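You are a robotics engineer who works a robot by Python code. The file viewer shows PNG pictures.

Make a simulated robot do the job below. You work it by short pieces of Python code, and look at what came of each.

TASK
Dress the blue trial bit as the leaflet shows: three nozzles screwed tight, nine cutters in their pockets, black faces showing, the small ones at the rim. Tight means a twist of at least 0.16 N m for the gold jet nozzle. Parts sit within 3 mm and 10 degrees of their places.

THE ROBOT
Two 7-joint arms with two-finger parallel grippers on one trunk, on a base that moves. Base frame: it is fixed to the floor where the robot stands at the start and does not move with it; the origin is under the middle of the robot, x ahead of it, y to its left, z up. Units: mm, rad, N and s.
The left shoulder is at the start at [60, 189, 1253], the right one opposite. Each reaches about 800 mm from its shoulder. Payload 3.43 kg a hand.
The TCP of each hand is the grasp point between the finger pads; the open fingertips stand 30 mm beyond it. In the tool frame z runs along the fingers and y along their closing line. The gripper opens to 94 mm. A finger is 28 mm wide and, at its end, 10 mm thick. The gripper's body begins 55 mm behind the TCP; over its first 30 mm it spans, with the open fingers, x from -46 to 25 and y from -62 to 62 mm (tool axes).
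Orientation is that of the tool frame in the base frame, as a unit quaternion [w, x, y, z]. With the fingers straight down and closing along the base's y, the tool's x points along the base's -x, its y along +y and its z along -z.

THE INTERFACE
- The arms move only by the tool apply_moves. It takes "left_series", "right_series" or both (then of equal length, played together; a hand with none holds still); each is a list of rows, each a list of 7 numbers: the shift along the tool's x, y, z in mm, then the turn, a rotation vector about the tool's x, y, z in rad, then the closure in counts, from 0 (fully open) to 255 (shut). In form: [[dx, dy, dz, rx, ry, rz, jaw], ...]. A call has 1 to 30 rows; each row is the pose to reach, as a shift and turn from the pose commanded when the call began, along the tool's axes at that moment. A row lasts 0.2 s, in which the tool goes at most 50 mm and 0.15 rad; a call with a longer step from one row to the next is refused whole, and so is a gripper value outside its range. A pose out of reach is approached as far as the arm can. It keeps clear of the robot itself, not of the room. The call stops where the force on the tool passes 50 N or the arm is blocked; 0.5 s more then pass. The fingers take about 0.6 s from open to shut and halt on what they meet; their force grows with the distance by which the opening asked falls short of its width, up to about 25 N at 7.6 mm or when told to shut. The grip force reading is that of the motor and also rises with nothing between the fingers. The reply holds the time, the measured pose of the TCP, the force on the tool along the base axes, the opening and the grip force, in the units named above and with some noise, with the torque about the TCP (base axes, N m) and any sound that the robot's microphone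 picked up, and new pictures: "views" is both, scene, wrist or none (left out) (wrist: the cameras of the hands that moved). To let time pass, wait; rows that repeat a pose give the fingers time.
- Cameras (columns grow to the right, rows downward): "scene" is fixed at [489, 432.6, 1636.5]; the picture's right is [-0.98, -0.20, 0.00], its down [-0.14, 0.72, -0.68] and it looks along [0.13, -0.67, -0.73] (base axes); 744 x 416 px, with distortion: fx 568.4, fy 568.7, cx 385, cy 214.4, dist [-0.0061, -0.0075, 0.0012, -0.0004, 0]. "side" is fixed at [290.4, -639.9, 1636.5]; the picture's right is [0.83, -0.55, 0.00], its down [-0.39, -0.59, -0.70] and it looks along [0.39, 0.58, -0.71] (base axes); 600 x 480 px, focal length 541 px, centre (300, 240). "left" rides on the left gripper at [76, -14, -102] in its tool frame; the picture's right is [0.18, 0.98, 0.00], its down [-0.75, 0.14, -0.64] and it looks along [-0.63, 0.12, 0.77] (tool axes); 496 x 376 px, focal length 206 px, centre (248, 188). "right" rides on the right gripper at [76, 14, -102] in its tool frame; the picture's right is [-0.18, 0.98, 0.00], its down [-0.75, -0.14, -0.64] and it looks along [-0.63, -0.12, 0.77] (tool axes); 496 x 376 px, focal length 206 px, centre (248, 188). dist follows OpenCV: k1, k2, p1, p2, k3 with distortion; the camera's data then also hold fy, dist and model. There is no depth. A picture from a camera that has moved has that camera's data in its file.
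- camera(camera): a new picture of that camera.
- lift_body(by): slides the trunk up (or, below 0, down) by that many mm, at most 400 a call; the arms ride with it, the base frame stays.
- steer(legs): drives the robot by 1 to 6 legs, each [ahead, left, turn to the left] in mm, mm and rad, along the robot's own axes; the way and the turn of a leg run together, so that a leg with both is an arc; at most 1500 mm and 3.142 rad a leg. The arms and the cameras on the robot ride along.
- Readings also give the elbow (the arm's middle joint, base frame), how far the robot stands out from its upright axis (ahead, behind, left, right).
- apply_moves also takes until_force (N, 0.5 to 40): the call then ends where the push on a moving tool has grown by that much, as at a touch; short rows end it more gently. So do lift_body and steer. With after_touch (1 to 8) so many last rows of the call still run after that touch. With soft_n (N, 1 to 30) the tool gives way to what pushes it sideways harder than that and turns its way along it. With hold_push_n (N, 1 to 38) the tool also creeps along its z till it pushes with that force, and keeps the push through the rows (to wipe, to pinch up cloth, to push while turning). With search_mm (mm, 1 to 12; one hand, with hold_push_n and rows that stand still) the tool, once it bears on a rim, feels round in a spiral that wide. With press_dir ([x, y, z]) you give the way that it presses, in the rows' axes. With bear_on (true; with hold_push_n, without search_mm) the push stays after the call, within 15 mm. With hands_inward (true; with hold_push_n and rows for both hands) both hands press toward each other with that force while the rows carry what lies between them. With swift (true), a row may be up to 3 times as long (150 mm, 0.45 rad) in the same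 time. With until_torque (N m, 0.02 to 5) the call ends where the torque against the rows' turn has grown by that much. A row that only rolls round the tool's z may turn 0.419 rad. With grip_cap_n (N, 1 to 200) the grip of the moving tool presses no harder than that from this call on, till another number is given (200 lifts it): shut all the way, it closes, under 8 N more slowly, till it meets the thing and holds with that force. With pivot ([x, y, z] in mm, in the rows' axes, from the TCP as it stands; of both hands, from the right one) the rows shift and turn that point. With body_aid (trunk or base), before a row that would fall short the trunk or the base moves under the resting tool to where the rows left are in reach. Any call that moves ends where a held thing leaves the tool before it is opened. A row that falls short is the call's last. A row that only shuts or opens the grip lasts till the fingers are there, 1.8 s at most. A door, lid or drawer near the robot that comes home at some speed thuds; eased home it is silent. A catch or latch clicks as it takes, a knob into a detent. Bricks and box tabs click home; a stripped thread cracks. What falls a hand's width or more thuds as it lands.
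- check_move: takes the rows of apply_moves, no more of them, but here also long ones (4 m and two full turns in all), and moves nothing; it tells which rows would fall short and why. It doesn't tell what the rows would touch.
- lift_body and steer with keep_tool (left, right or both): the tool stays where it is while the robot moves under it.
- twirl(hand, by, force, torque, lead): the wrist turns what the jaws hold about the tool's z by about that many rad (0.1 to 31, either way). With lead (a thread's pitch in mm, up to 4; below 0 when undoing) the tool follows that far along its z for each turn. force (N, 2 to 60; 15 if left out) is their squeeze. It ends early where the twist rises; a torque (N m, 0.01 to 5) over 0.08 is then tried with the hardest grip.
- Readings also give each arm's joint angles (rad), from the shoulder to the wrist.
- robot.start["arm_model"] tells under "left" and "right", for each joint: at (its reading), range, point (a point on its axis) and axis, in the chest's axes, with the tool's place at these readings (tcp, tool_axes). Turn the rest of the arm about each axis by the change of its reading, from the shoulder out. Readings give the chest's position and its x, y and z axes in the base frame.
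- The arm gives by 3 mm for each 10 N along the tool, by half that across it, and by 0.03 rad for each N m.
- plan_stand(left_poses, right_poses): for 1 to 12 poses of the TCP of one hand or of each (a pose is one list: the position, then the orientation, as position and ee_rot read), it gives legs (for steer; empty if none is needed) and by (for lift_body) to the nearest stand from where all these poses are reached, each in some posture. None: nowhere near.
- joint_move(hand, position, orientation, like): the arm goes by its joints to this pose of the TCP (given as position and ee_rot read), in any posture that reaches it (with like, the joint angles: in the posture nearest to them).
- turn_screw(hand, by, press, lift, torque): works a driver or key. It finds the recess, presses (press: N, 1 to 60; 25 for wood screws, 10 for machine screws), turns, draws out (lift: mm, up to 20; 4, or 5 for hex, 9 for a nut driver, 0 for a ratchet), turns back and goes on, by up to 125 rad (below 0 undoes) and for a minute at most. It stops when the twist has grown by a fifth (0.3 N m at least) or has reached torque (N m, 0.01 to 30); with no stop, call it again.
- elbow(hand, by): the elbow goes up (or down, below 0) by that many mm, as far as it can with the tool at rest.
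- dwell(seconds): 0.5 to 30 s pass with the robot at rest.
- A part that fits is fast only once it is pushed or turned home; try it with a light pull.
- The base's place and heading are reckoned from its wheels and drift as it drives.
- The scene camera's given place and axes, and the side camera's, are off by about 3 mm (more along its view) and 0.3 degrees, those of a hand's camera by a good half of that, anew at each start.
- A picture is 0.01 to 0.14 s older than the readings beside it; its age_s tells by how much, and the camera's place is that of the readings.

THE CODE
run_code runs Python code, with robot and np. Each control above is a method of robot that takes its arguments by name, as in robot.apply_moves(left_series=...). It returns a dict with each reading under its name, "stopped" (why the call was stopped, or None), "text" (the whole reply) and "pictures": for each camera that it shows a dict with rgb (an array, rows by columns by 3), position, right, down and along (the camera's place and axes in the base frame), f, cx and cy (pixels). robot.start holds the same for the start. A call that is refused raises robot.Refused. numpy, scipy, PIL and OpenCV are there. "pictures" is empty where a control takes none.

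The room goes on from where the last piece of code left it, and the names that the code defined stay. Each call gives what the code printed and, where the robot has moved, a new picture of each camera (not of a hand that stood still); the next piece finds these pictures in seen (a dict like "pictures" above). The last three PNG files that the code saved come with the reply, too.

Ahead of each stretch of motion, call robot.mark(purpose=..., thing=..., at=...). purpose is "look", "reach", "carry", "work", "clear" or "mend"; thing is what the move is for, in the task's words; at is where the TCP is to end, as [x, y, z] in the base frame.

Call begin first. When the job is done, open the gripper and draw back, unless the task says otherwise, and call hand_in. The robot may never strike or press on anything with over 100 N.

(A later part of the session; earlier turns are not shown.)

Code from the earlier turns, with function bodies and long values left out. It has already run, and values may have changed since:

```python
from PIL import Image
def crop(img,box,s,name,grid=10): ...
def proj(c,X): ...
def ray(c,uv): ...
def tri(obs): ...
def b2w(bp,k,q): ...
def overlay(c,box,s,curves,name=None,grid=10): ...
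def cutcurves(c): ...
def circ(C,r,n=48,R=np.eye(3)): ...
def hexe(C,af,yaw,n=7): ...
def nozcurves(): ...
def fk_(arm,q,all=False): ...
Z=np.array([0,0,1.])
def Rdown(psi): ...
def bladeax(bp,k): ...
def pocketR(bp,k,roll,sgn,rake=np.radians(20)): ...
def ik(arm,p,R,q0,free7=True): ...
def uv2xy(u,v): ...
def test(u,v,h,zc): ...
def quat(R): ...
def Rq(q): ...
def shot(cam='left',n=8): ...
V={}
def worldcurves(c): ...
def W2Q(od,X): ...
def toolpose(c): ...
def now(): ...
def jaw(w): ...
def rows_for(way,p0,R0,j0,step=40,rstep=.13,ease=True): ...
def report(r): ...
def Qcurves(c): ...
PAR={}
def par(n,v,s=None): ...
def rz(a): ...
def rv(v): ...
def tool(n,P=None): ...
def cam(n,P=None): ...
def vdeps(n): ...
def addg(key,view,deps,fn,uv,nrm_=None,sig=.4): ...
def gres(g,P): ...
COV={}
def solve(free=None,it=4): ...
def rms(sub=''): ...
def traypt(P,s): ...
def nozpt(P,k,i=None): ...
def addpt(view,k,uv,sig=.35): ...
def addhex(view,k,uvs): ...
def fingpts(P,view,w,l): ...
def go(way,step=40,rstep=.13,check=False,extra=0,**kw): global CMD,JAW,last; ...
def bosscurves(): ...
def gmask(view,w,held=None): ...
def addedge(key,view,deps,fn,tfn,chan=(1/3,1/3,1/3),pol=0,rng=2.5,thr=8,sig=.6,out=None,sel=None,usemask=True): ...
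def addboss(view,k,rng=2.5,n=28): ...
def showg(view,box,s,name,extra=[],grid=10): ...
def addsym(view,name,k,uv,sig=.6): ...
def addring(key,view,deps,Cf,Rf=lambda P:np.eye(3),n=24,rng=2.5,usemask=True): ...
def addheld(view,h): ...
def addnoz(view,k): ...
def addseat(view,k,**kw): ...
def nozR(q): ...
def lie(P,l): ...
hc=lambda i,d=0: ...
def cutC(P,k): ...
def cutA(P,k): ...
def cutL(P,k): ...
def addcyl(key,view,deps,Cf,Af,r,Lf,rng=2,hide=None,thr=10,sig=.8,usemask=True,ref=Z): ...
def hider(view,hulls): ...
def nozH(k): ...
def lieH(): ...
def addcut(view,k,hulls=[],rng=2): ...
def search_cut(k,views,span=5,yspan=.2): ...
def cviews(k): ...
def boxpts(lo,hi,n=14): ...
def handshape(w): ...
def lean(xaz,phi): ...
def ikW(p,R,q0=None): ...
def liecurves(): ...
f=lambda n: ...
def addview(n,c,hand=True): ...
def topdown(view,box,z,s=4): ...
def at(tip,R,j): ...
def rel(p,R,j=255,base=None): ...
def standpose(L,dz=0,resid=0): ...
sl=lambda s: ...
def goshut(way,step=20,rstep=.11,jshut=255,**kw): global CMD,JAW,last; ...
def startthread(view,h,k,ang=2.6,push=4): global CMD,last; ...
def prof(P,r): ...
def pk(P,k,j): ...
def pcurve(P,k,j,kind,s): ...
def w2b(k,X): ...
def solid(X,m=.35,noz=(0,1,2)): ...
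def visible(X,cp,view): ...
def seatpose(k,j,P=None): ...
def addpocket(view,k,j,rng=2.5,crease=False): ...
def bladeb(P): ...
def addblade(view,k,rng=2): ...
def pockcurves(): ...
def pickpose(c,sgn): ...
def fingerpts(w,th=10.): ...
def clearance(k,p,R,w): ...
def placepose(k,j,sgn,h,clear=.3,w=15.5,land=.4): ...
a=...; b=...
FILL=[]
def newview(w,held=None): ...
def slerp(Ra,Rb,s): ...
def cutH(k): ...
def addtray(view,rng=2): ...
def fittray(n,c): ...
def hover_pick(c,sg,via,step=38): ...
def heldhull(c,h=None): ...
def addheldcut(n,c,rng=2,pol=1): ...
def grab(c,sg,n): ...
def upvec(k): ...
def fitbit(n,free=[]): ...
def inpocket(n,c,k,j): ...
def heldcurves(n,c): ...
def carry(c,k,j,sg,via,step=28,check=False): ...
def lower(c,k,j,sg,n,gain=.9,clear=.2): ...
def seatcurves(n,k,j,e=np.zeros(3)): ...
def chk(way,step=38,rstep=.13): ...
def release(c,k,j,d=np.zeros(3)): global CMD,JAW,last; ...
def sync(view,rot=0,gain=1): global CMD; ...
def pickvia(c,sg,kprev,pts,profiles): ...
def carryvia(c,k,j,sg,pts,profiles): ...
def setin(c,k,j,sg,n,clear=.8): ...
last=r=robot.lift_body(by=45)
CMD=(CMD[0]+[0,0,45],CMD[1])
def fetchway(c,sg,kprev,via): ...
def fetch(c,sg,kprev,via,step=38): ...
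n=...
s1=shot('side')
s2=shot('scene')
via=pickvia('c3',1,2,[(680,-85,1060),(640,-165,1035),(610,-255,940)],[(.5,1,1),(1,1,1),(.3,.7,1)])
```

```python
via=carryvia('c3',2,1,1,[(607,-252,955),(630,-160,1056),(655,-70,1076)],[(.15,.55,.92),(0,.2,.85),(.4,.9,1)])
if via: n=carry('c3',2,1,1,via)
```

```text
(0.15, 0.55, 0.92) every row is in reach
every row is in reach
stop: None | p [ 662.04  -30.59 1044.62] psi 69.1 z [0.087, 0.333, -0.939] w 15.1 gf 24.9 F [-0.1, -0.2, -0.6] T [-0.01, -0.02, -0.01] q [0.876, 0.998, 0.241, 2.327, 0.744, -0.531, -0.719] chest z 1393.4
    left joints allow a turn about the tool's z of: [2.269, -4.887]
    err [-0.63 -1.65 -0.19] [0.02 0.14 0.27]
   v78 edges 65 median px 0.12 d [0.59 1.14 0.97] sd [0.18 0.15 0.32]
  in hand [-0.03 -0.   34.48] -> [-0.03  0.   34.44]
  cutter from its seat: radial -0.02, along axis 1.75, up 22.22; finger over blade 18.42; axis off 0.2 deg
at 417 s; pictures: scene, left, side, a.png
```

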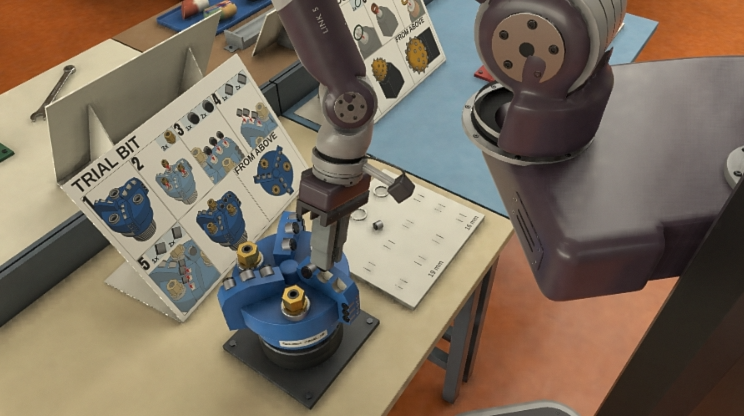

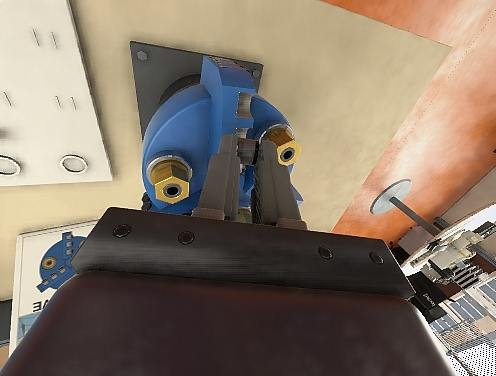

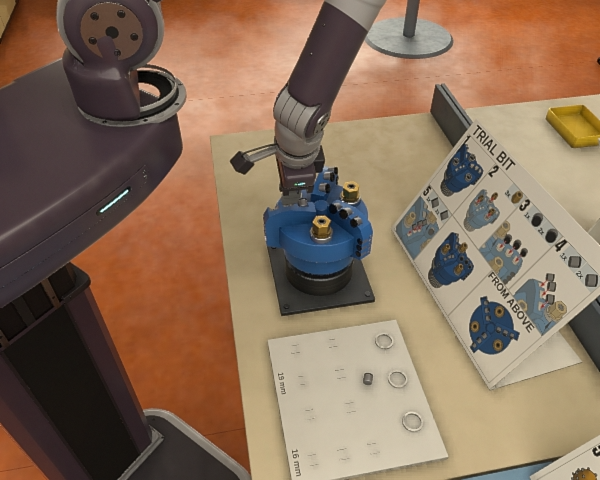

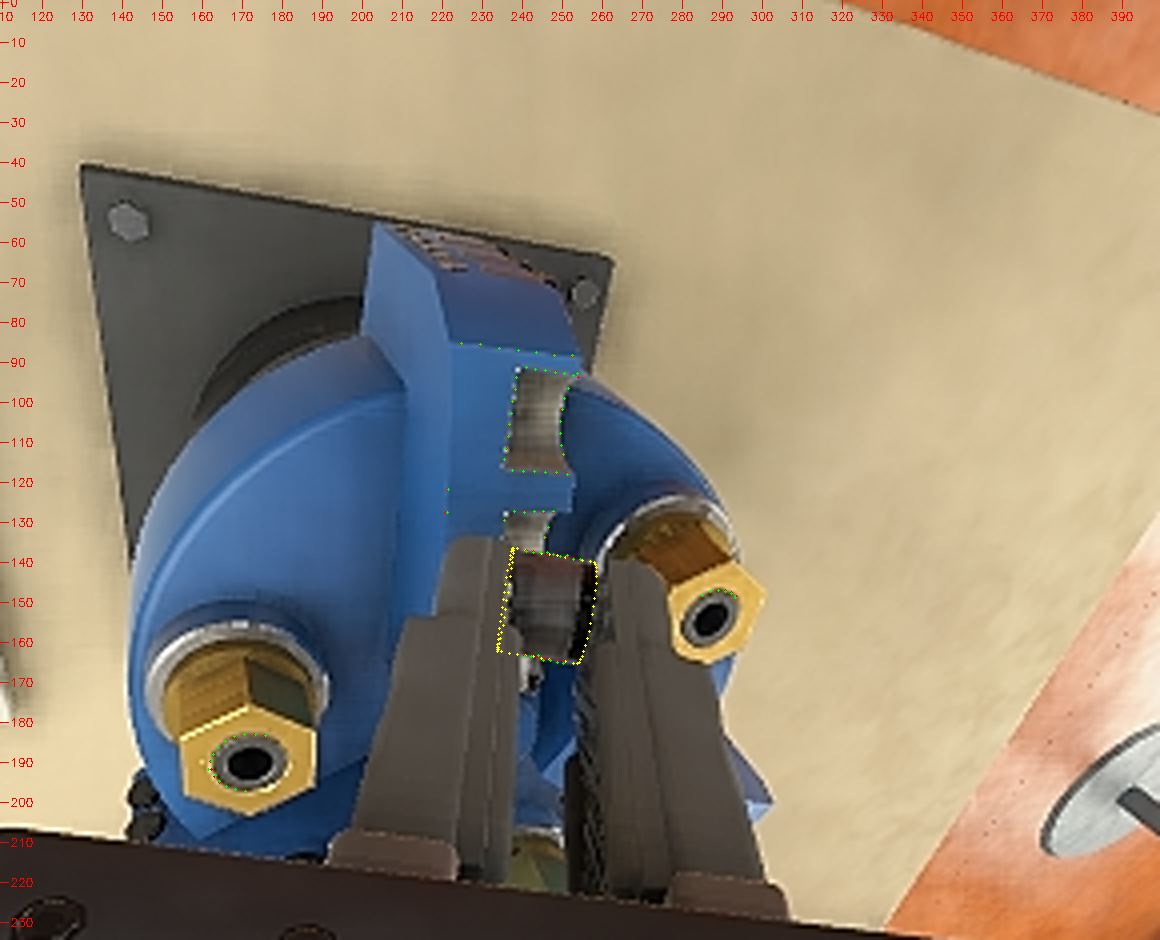

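```python
m=setin('c3',2,1,1,n,.9)
```

```text
sync [-0.04 -0.51  0.78] [0.03 0.14 0.29]
stop: stopped in row 8 (left hand): the force on the tool changed by as much as was asked; the commanded pose now lies on the row's line, as far along as the tool got | p [ 663.98  -22.56 1028.84] psi 69.1 z [0.088, 0.332, -0.939] w 15.1 gf 24.6 F [1.5, -0.7, 1.3] T [-0.03, -0.02, -0.03] q [0.909, 1.049, 0.26, 2.278, 0.707, -0.555, -0.71] chest z 1393.4
    left joints allow a turn about the tool's z of: [2.269, -4.887]
    stopped in row 8 (left hand): the force on the tool changed by as much as was asked; the commanded pose now lies on the row's line, as far along as the tool got
   v79 edges 47 median px 0.11 d [ 0.98 -0.2   0.58] sd [0.18 0.13 0.33]
  cutter from its seat: radial 0.19, along axis 2.82, up 4.61; finger over blade 0.91; axis off 0.2 deg
  trim [-0.28 -0.71 -0.28]
stop: None | p [ 663.4   -23.51 1029.77] psi 69.1 z [0.085, 0.334, -0.939] w 19.9 gf 0.0 F [-0.2, 5.6, 7.1] T [0.18, -0.01, 0.0] q [0.904, 1.049, 0.257, 2.279, 0.721, -0.552, -0.719] chest z 1393.2
    left joints allow a turn about the tool's z of: [2.269, -4.887]
   v80 edges 50 median px 0.13 d [0.67 0.97 0.58] sd [0.21 0.15 0.42]
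at 421 s; pictures: scene, left, side, a.png
```

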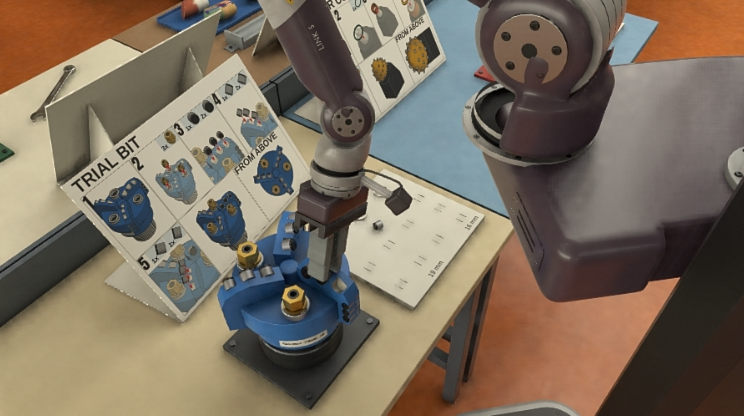

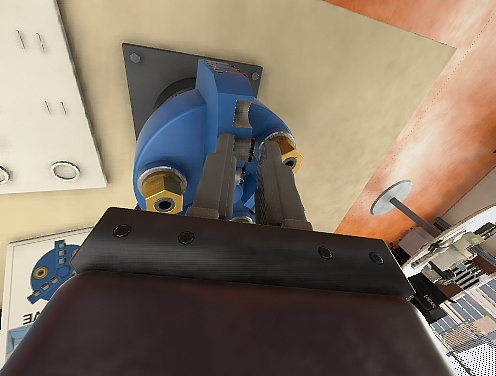

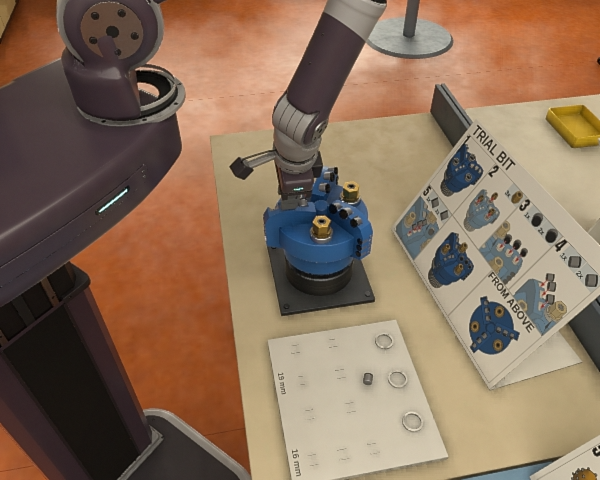

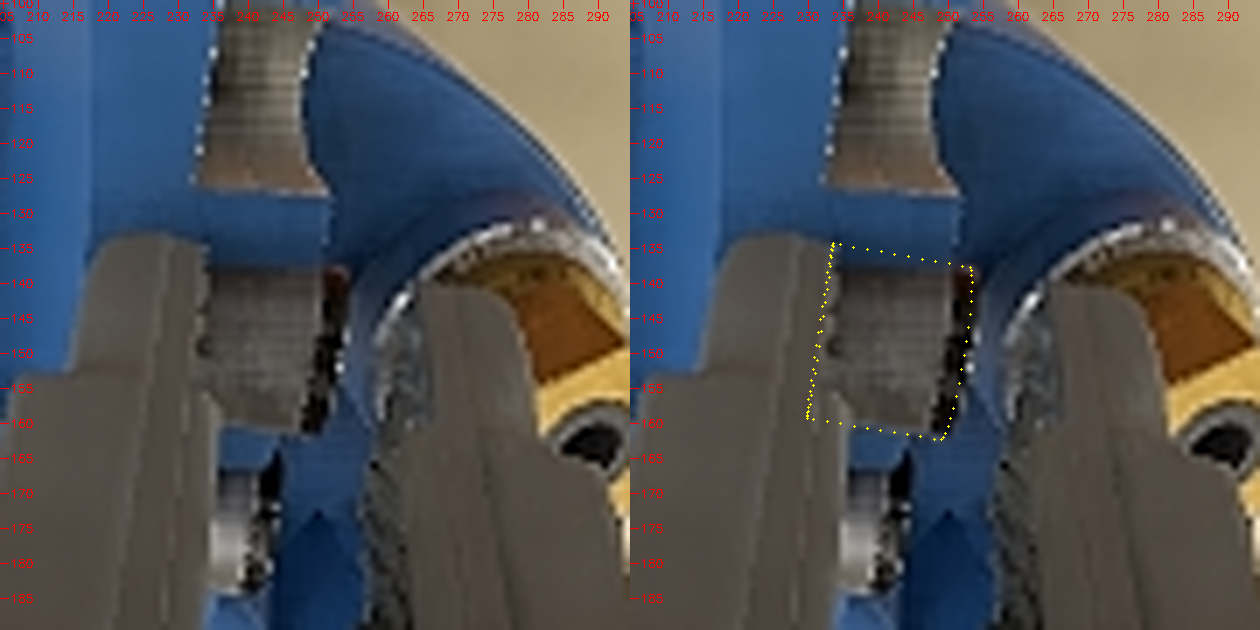

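```python
via=pickvia('c5',1,2,[(658,-80,1064),(650,-175,1035),(657,-270,940)],[(.5,1,1),(1,1,1),(.3,.7,1)])
if via: m=fetch('c5',1,2,via)
```

```text
(0.5, 1, 1) every row is in reach
stop: None | p [ 659.71 -291.84  855.07] psi 45.5 z [-0.002, 0.001, -1.0] w 25.5 gf 0.1 F [-0.1, -0.9, -1.2] T [-0.02, -0.01, 0.0] q [0.319, 1.564, 0.188, 1.393, -0.019, -0.005, 0.108] chest z 1393.0
    left joints allow a turn about the tool's z of: [5.934, -5.76]
    err [ 0.58  0.1  -1.1 ] [ 0.04  0.09 -0.15]
   v81 d [ 1.08 -0.94  0.93] sd [0.2  0.16 0.2 ] c5 [ 659.12 -291.97    0.78]
v81.c5:0.42
  sync [ 1.65 -0.83 -0.17] [ 0.06  0.09 -0.16]
stop: None | p [ 659.87 -291.79  831.71] psi 44.5 z [-0.001, 0.002, -1.0] w 14.8 gf 25.1 F [-0.1, -0.5, 0.2] T [0.01, -0.02, 0.0] q [0.314, 1.682, 0.105, 1.351, -0.026, 0.005, 0.101] chest z 1392.0
    left joints allow a turn about the tool's z of: [5.934, -5.76]
  from the tray [ 0.33  0.57 32.65] sd [0.63 0.29 0.2 ]
  in hand [ 0.09 -0.   32.72] width 14.8
at 425 s; pictures: scene, left, side, b.png, a.png
```

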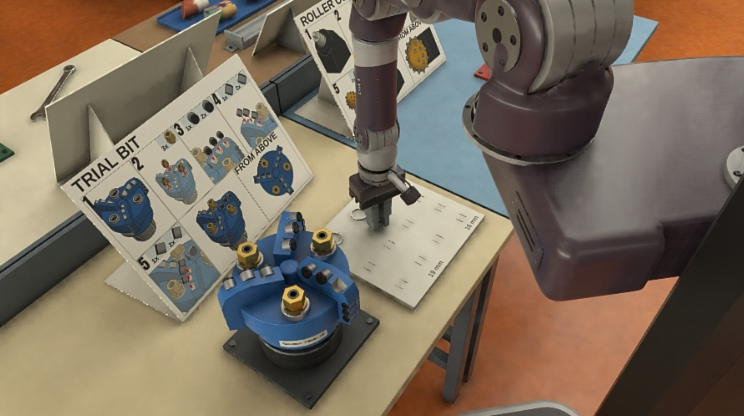

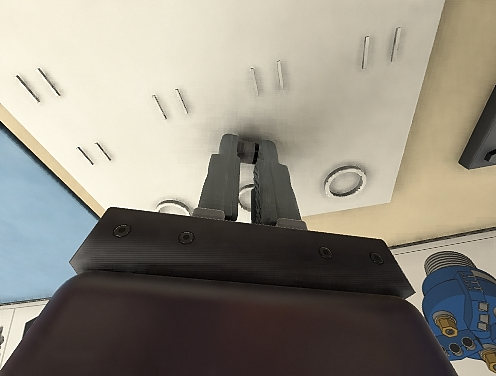

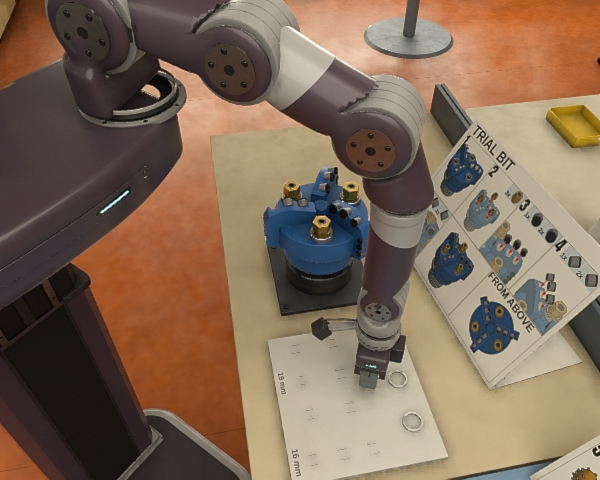

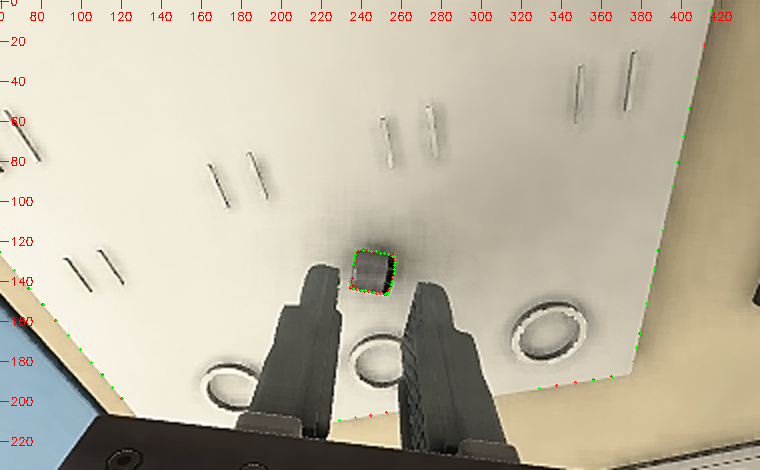

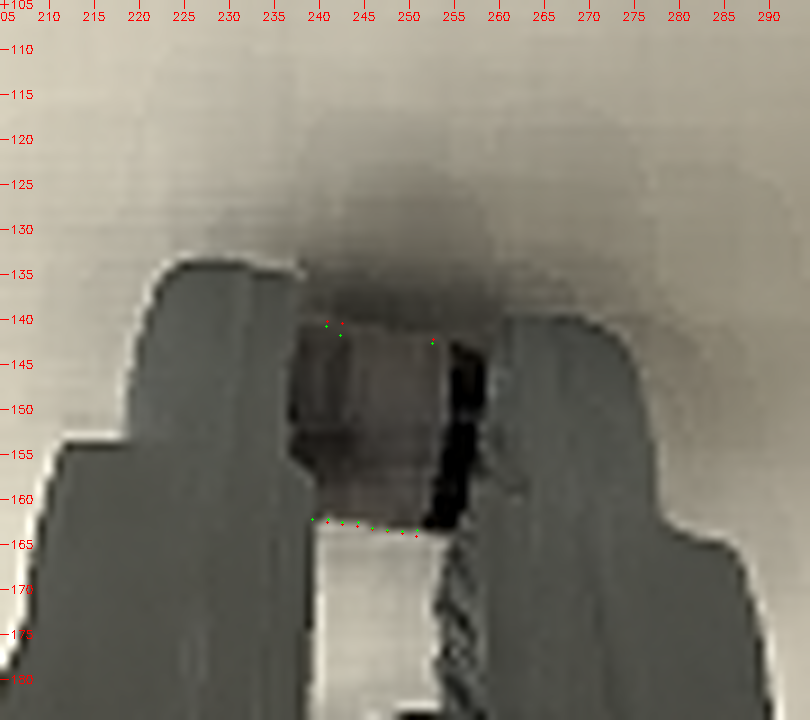

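```python
via=carryvia('c5',2,2,1,[(652,-265,955),(635,-160,1052),(624,-62,1070)],[(.15,.55,.92),(0,.2,.85),(.4,.9,1)])
if via: n=carry('c5',2,2,1,via)
```

```text
(0.15, 0.55, 0.92) every row is in reach
every row is in reach
stop: None | p [ 628.18  -14.73 1038.96] psi 68.7 z [0.376, 0.206, -0.903] w 14.8 gf 24.7 F [-0.9, -0.6, -0.2] T [0.0, 0.03, 0.03] q [0.962, 0.902, 0.766, 2.246, 0.316, -1.136, -0.387] chest z 1392.2
    left joints allow a turn about the tool's z of: [2.618, -3.491]
    err [-1.27  0.23 -0.23] [-0.1   0.02 -0.12]
   v83 edges 39 median px 0.24 d [ 0.43 -0.96  0.25] sd [0.46 0.19 0.45]
  in hand [ 0.09 -0.   32.72] -> [ 0.32  0.   32.69]
  cutter from its seat: radial 0.71, along axis 1.90, up 24.18; finger over blade 17.88; axis off 0.2 deg
at 430 s; pictures: scene, left, side, a.png
```

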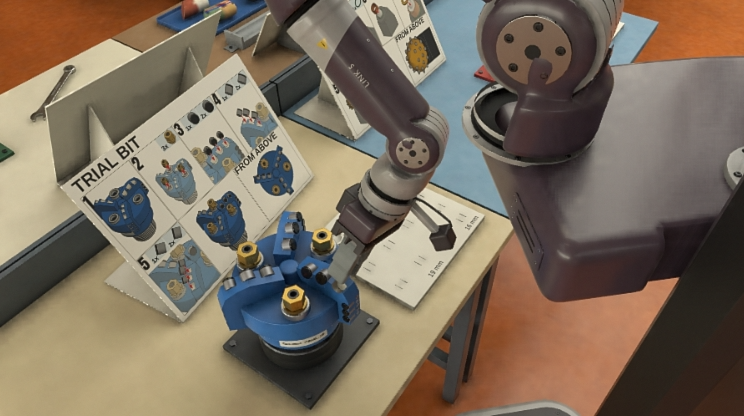

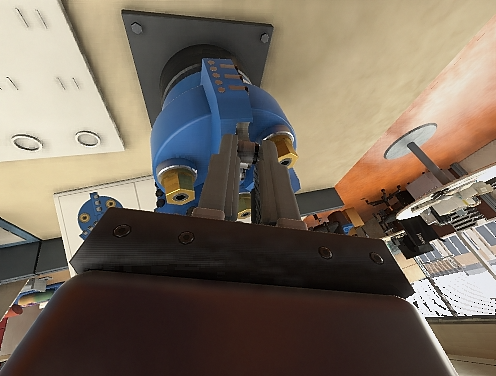

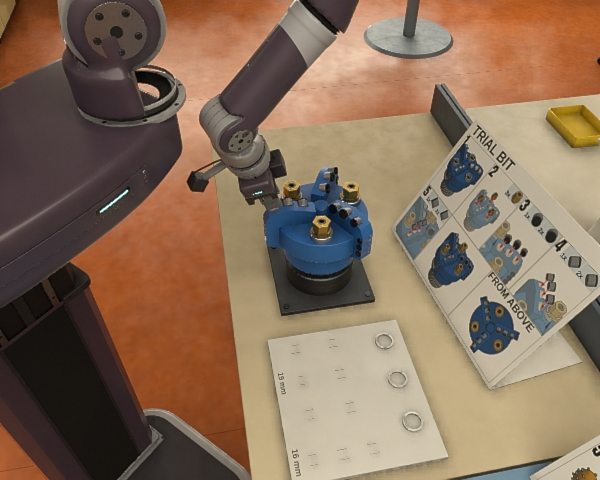

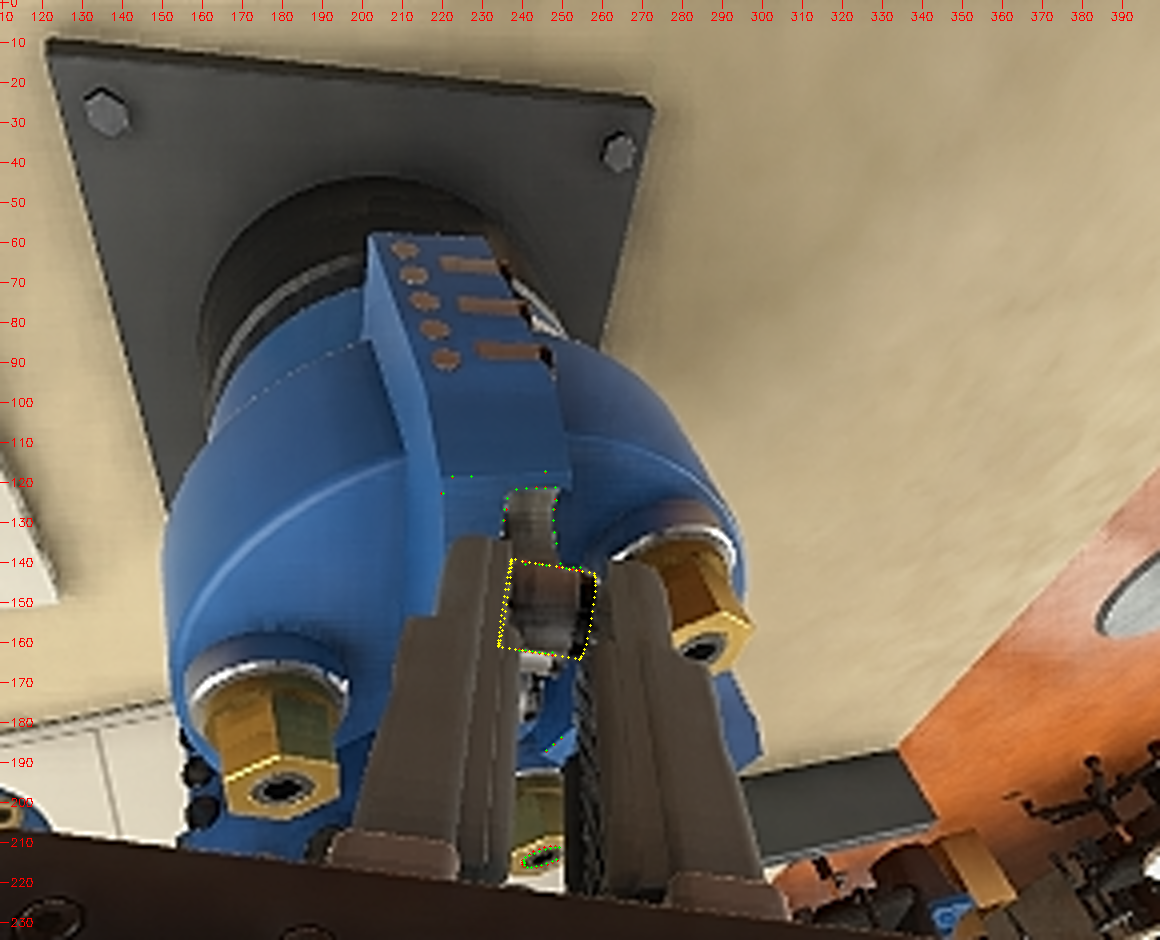

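```python
m,e=lower('c5',2,2,1,n,clear=.5); print(e, last['left_width'])
```

```text
sync [-0.84 -0.73  0.02] [-0.1   0.03 -0.19]
stop: None | p [ 630.22   -9.18 1024.77] psi 68.7 z [0.375, 0.204, -0.904] w 14.8 gf 24.6 F [0.4, -0.5, -0.3] T [-0.03, -0.01, 0.02] q [1.016, 0.949, 0.773, 2.192, 0.293, -1.147, -0.426] chest z 1392.2
    left joints allow a turn about the tool's z of: [2.618, -3.491]
    err [-1.49  0.58  1.25] [-0.2   0.07 -0.14]
   v84 edges 3 median px 0.07 d [0.1  0.08 0.13] sd [1.08 1.12 0.71]
  cutter from its seat: radial 1.51, along axis 3.30, up 8.42; finger over blade 2.39; axis off 0.2 deg
[-1.33  0.75  9.04] 14.8
at 431 s; pictures: scene, left, side, a.png
```

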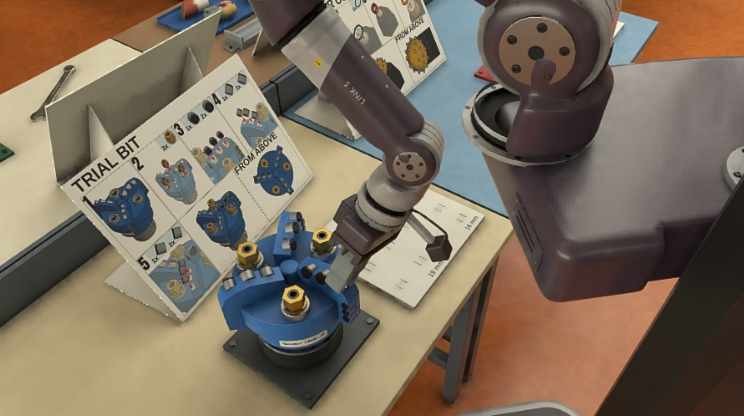

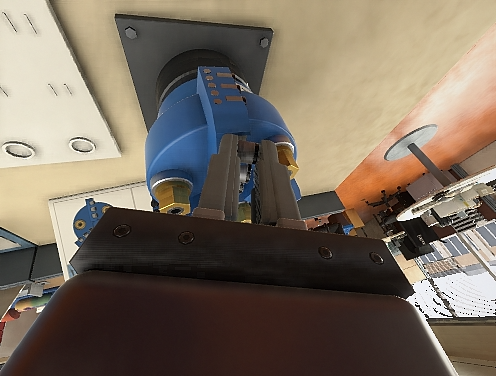

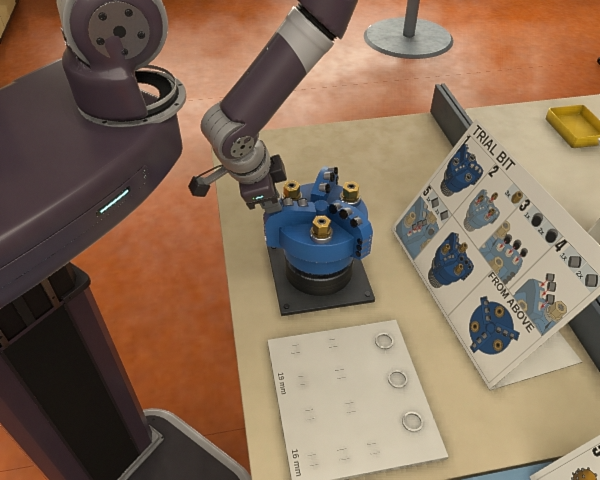

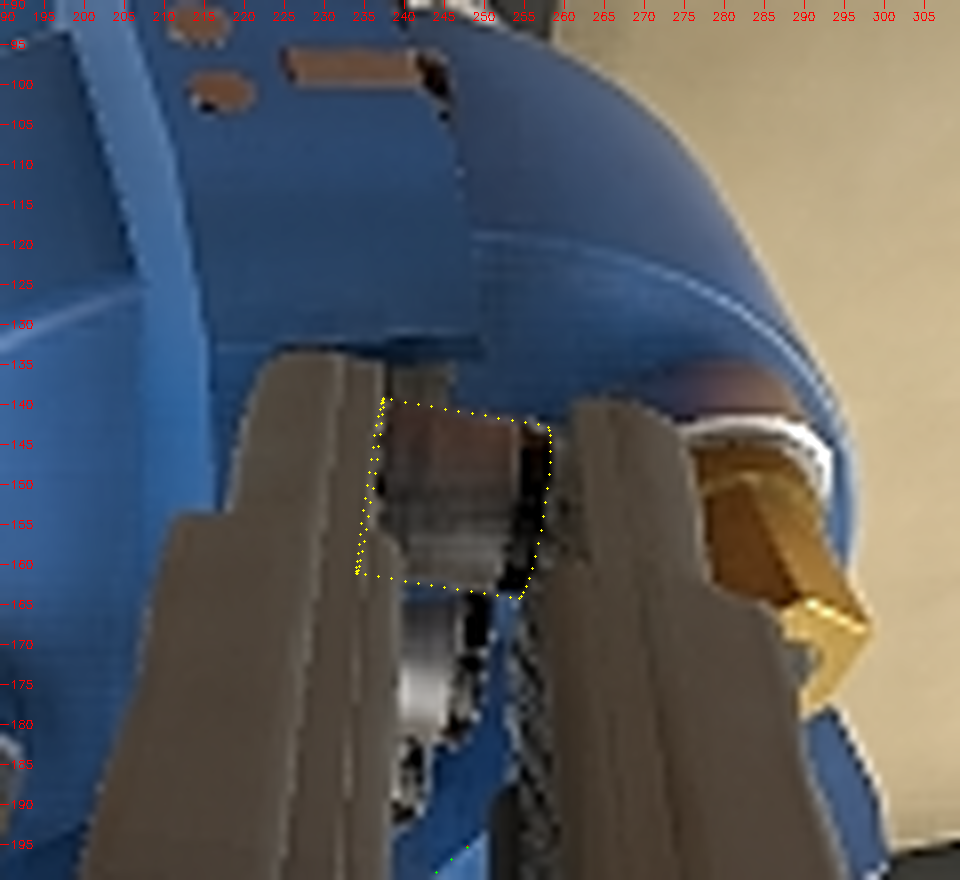

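```python
import cv2
print(PAR['prof'],PAR['thick'],PAR['zt'])
def gray(v): return np.clip(cv2.cvtColor(V[v]['f32'].astype(np.float32),cv2.COLOR_RGB2GRAY),0,255)
ims=[crop(V[v]['f32'],(110,0,300,150),4,None,10) for v in ('v79','v83','v84')]
Image.fromarray(np.hstack(ims[1:])).save('a.png'); Image.fromarray(ims[0]).save('b.png')
```

```text
[ 15.05 982.39  62.03 994.39  79.72 992.44  99.91 984.33] [25.96] [791.17]
at 431 s; pictures: a.png, b.png
```

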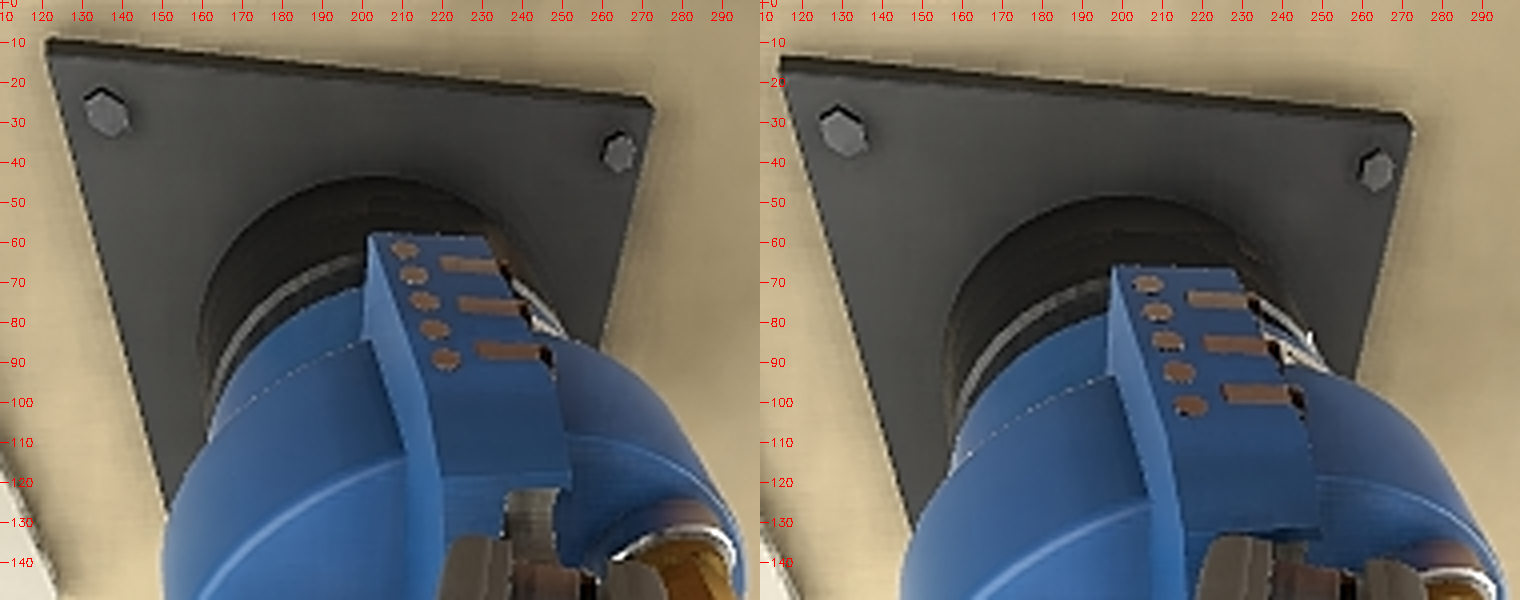

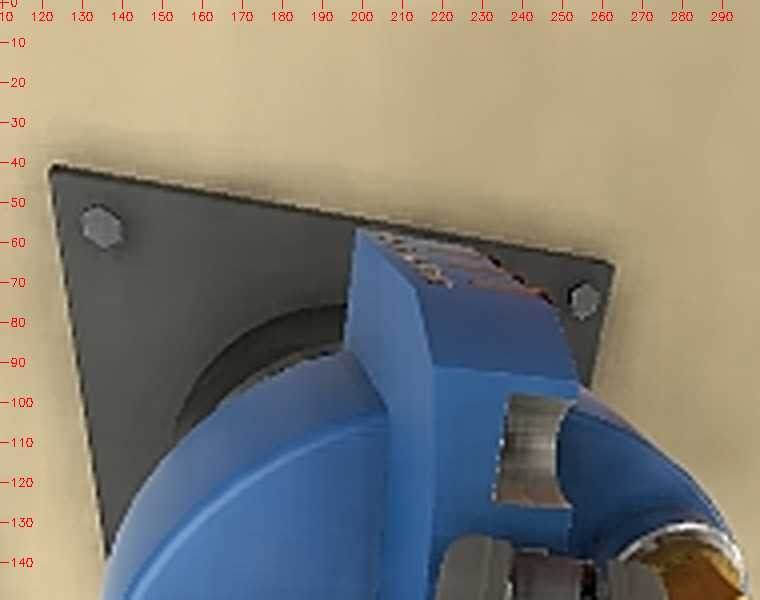

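```python
from scipy.ndimage import map_coordinates
from scipy.optimize import least_squares
c79,c83=cam('v79'),cam('v83')
b1,r1=tri([(c79,(134.8,56.3)),(c83,(136.2,27.5))]); b2,r2=tri([(c79,(255.3,74.3)),(c83,(264,37.3))]); co,r3=tri([(c79,(198.3,56.2)),(c83,(201.2,57.6))])
print(b1,r1,b2,r2,co,r3,w2b(2,co[None]))
er,et=bladeax(PAR['bit'],2)
def onplane(c,uv,P0,nn): d=ray(c,uv); return c['position']+d*((P0-c['position'])@nn)/(d@nn)
def match(va,vb,X,nn,half=5,sp=None):
    ca,cb=cam(va),cam(vb); ua=proj(ca,X)[0]
    G=np.array([(ua[0]+i,ua[1]+j) for j in np.arange(-half,half+.1,.5) for i in np.arange(-half,half+.1,.5)])
    Xs=np.array([onplane(ca,tuple(g),X,nn) for g in G]); ub=proj(cb,Xs)
    S=lambda v,u: np.concatenate([map_coordinates(V[v]['f32'][...,ch],[u[:,1],u[:,0]],order=1) for ch in range(3)])
    A=S(va,G); A=(A-A.mean())/A.std()
    def f_(s): B=S(vb,ub+s); return (B-B.mean())/B.std()-A
    s0=min([(i,j) for i in np.arange(-3,3.1,1) for j in np.arange(-3,3.1,1)],key=lambda s:(f_(np.array(s))**2).sum())
    o=least_squares(f_,np.array(s0,float)+.01,diff_step=None,x_scale=1); return proj(cb,X)[0]+o.x,o.x,1-(o.fun**2).mean()/2
zb=(b1[2]+b2[2])/2; Pg=b2w(PAR['bit'],2,[108,0,950])
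feats=[((136.2,27.5),[0,0,zb],Z,7),((264,37.3),[0,0,zb],Z,6),((26,143),[0,0,793],Z,16),((87,139),[0,0,793],Z,14),((38,82),[0,0,792],Z,9),((68,84),[0,0,792],Z,10)]+[(u,Pg,er,4) for u in [(210.5,62),(212.8,68),(215.3,74.5),(218,81.7),(221,89.3),(231,87.3),(226,75.5)]]
OB=[]
for u,P0,nn,h in feats:
    X=onplane(c83,u,np.array(P0,float).ravel(),nn); ub,s,q=match('v83','v84',X,nn,h); OB.append((X,ub)); print(u,X,s,round(q,3))
```

```text
[622.33 -77.56 793.74] [array([0.1, 0. ]), array([-0.1, -0. ])] [680.92  75.42 795.77] [array([-0., -0.]), array([0., 0.])] [617.61 -16.34 913.84] [array([-0.3, -0.1]), array([0.3, 0. ])] [[108.41 -26.71 913.84]]
(136.2, 27.5) [622.05 -77.23 794.75] [-0.12 -0.96] 0.945
(264, 37.3) [681.42  75.66 794.75] [ 0.29 -0.77] 0.913
(26, 143) [ 706.24 -319.35  793.  ] [-0.76 -0.19] 0.945
(87, 139) [ 735.57 -244.46  793.  ] [-0.23 -0.11] 0.902
(38, 82) [ 639.18 -222.27  792.  ] [-4.41 -0.21] 0.998
(68, 84) [ 652.57 -194.92  792.  ] [-0.77 -0.93] 0.885
(210.5, 62) [620.39 -10.28 919.84] [ 0.08 -1.28] 0.815
(212.8, 68) [620.39 -10.29 929.51] [ 0.34 -1.6 ] 0.87
(215.3, 74.5) [620.39 -10.28 939.42] [-0.27 -1.52] 0.815
(218, 81.7) [620.37 -10.33 949.77] [ 0.73 -1.01] 0.87
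(221, 89.3) [620.4  -10.27 960.04] [ 1.08 -0.9 ] 0.781
(231, 87.3) [623.52  -2.2  957.47] [ 0.72 -1.3 ] 0.942
(226, 75.5) [623.54  -2.16 940.69] [ 0.38 -1.11] 0.97
at 431 s; pictures: none, as the robot has not moved
```

```python
good=[0,1,2,3,6,7,8,9,10,11,12]
for i in good:
    X,ub=OB[i]; addg('v84.t%d'%i,'v84',[],lambda P,X=X:X,ub,sig=.3)
solve(['d_v84'],4); print(PAR['d_v84'],COV['d_v84']); e=inpocket('v84','c5',2,2)
for i in good: print(i,proj(cam('v84'),OB[i][0])[0]-OB[i][1])
print('tool',tool('v84')[0],'CMD',CMD[0],'v83',tool('v83')[0])
cv=pockcurves if False else None
overlay(cam('v84'),(205,100,295,190),10,seatcurves('v84',2,2)+[(b2w(PAR['bit'],2,np.array([[PAR['prof'][6],-t,PAR['prof'][7]] for t in np.linspace(0,26,20)])),(255,0,0))],'a.png',5)
```

```text
[ 1.16 -0.64 -0.22  0.    0.    0.  ] [0.28 0.13 0.36 0.   0.   0.  ]
  cutter from its seat: radial 0.27, along axis 2.94, up 8.17; finger over blade 1.67; axis off 0.2 deg
0 [-0.08 -0.04]
1 [ 0.03 -0.04]
2 [ 0.13 -0.03]
3 [-0.11 -0.14]
6 [0.27 0.05]
7 [0.04 0.37]
8 [0.69 0.3 ]
9 [-0.27 -0.2 ]
10 [-0.56 -0.3 ]
11 [-0.15  0.11]
12 [ 0.11 -0.09]
tool [ 631.38   -9.82 1024.54] CMD [ 631.71   -9.75 1023.52] v83 [ 628.61  -15.69 1039.21]
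at 431 s; pictures: a.png
```

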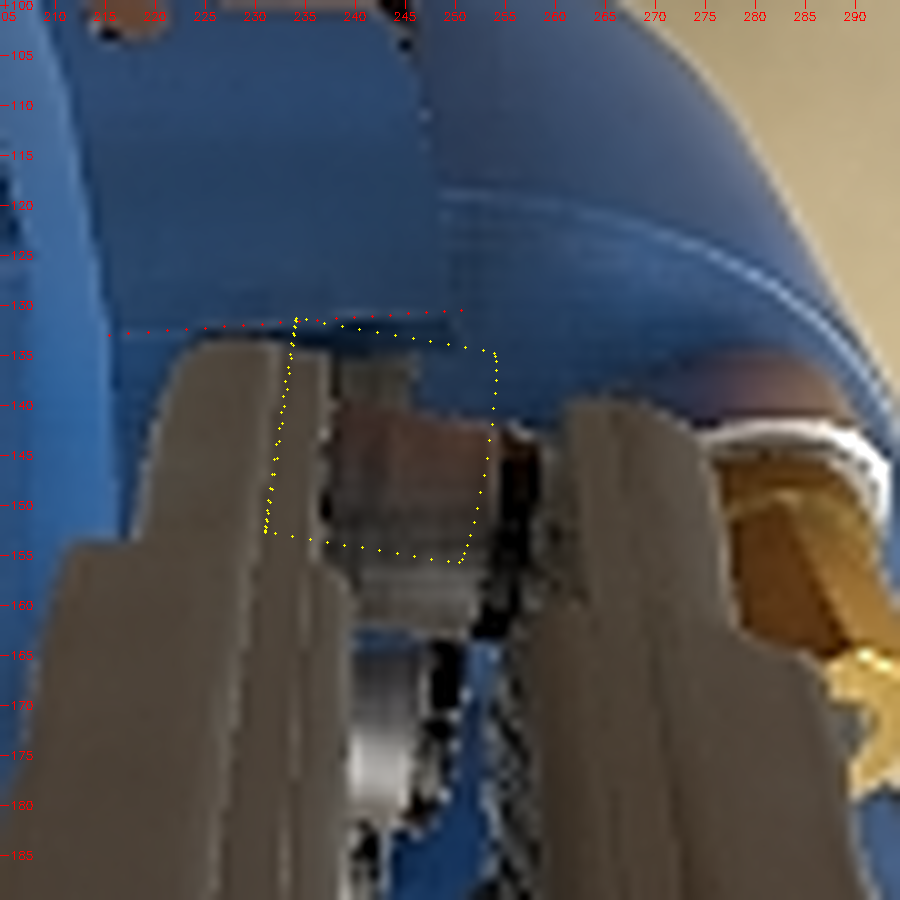

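```python
m=release('c5',2,2,-er*.2+np.array([0,0,-1.1]))
```

```text
stop: None | p [ 630.34   -9.46 1024.06] psi 69.2 z [0.38, 0.212, -0.901] w 19.5 gf 0.1 F [0.0, 4.3, 6.3] T [0.05, -0.08, 0.04] q [1.0, 0.955, 0.777, 2.185, 0.311, -1.152, -0.412] chest z 1391.5
    left joints allow a turn about the tool's z of: [2.618, -3.491]
    heard: thud
   v85 edges 5 median px 0.02 d [0.37 0.3  0.49] sd [1.07 1.12 0.68]
at 433 s; pictures: scene, left, side, a.png
```

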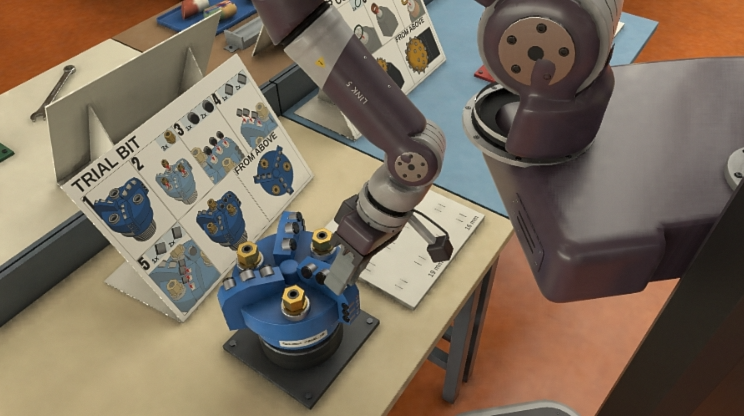

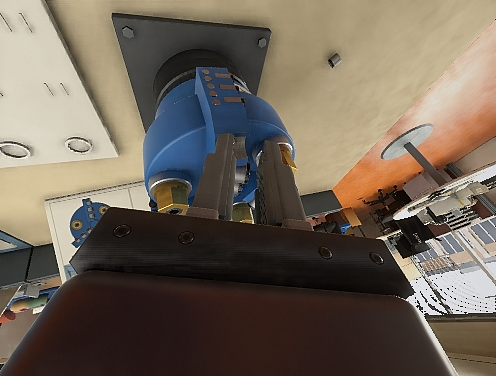

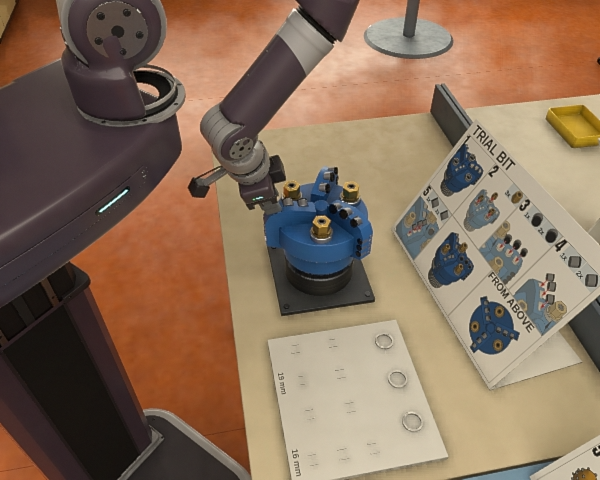

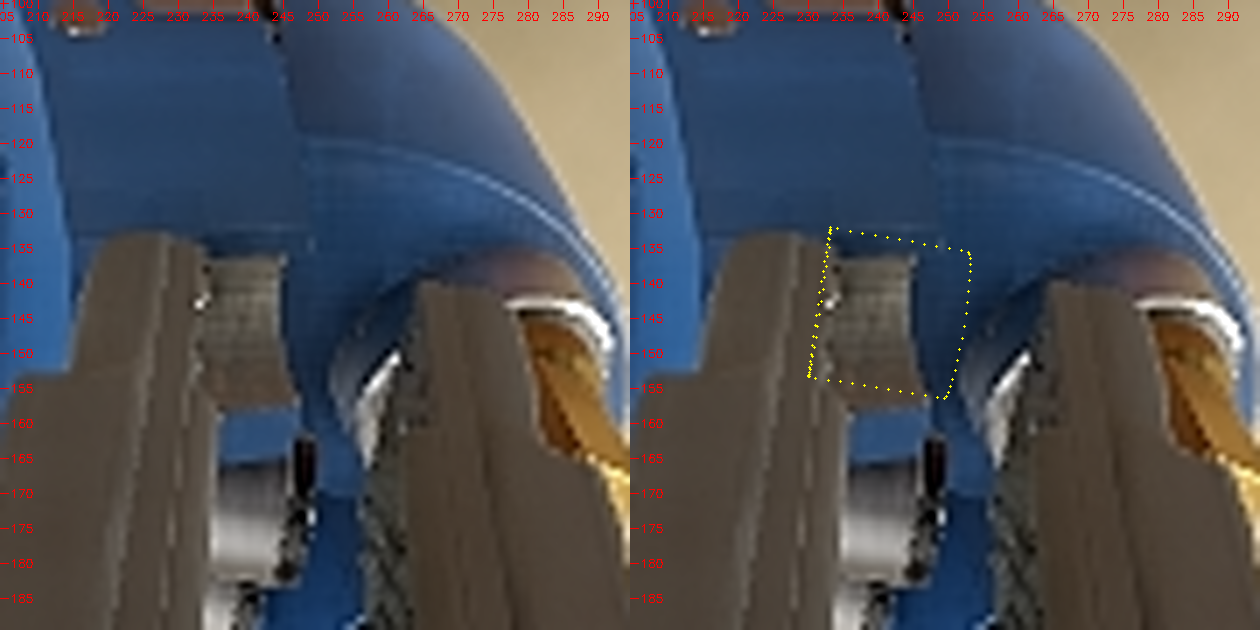

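```python
FILL.remove((2,2))
w1=newview(last['left_width']); c=cam(w1)
print(V[w1]['F'])
a=crop(V['v85']['f32'],(300,30,370,90),9,None,5); b=crop(V[w1]['f32'],(300,30,370,90),9,None,5); Image.fromarray(np.hstack([a,b])).save('a.png')
Image.fromarray(V[w1]['rgb']).resize((992,752),Image.LANCZOS).save('b.png')
print(onplane(c,(334,61),np.array([0,0,793.]),Z))
V['x']=dict(shot('scene'),fix='sc'); V['y']=dict(shot('side'),fix='sd')
X=onplane(c,(334,61),np.array([0,0,793.]),Z); print(proj(cam('x'),X),proj(cam('y'),X))
Image.fromarray(V['x']['rgb']).resize((1488,832),Image.LANCZOS).save('c.png')
```

```text
Traceback (most recent call last):
  File "code99", line 3, in <module>
    print(V[w1]['F'])
          ~~~~~^^^^^
KeyError: 'F'
at 433 s; pictures: none, as the robot has not moved
```

```python
a=crop(V['v85']['f32'],(300,30,370,90),9,None,5); b=crop(V[w1]['f32'],(300,30,370,90),9,None,5); Image.fromarray(np.hstack([a,b])).save('a.png')
Image.fromarray(np.clip(V[w1]['f32'],0,255).astype(np.uint8)).resize((992,752),Image.LANCZOS).save('b.png')
V['x']=dict(shot('scene'),fix='sc'); V['y']=dict(shot('side'),fix='sd')
X=onplane(c,(334,61),np.array([0,0,793.]),Z); print(X,proj(cam('x'),X),proj(cam('y'),X))
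Image.fromarray(V['x']['rgb']).resize((1488,832),Image.LANCZOS).save('c.png')
```

```text
[749.4 195.8 793. ] [[237.3  462.09]] [[273.01 204.28]]
at 433 s; pictures: a.png, b.png, c.png
```

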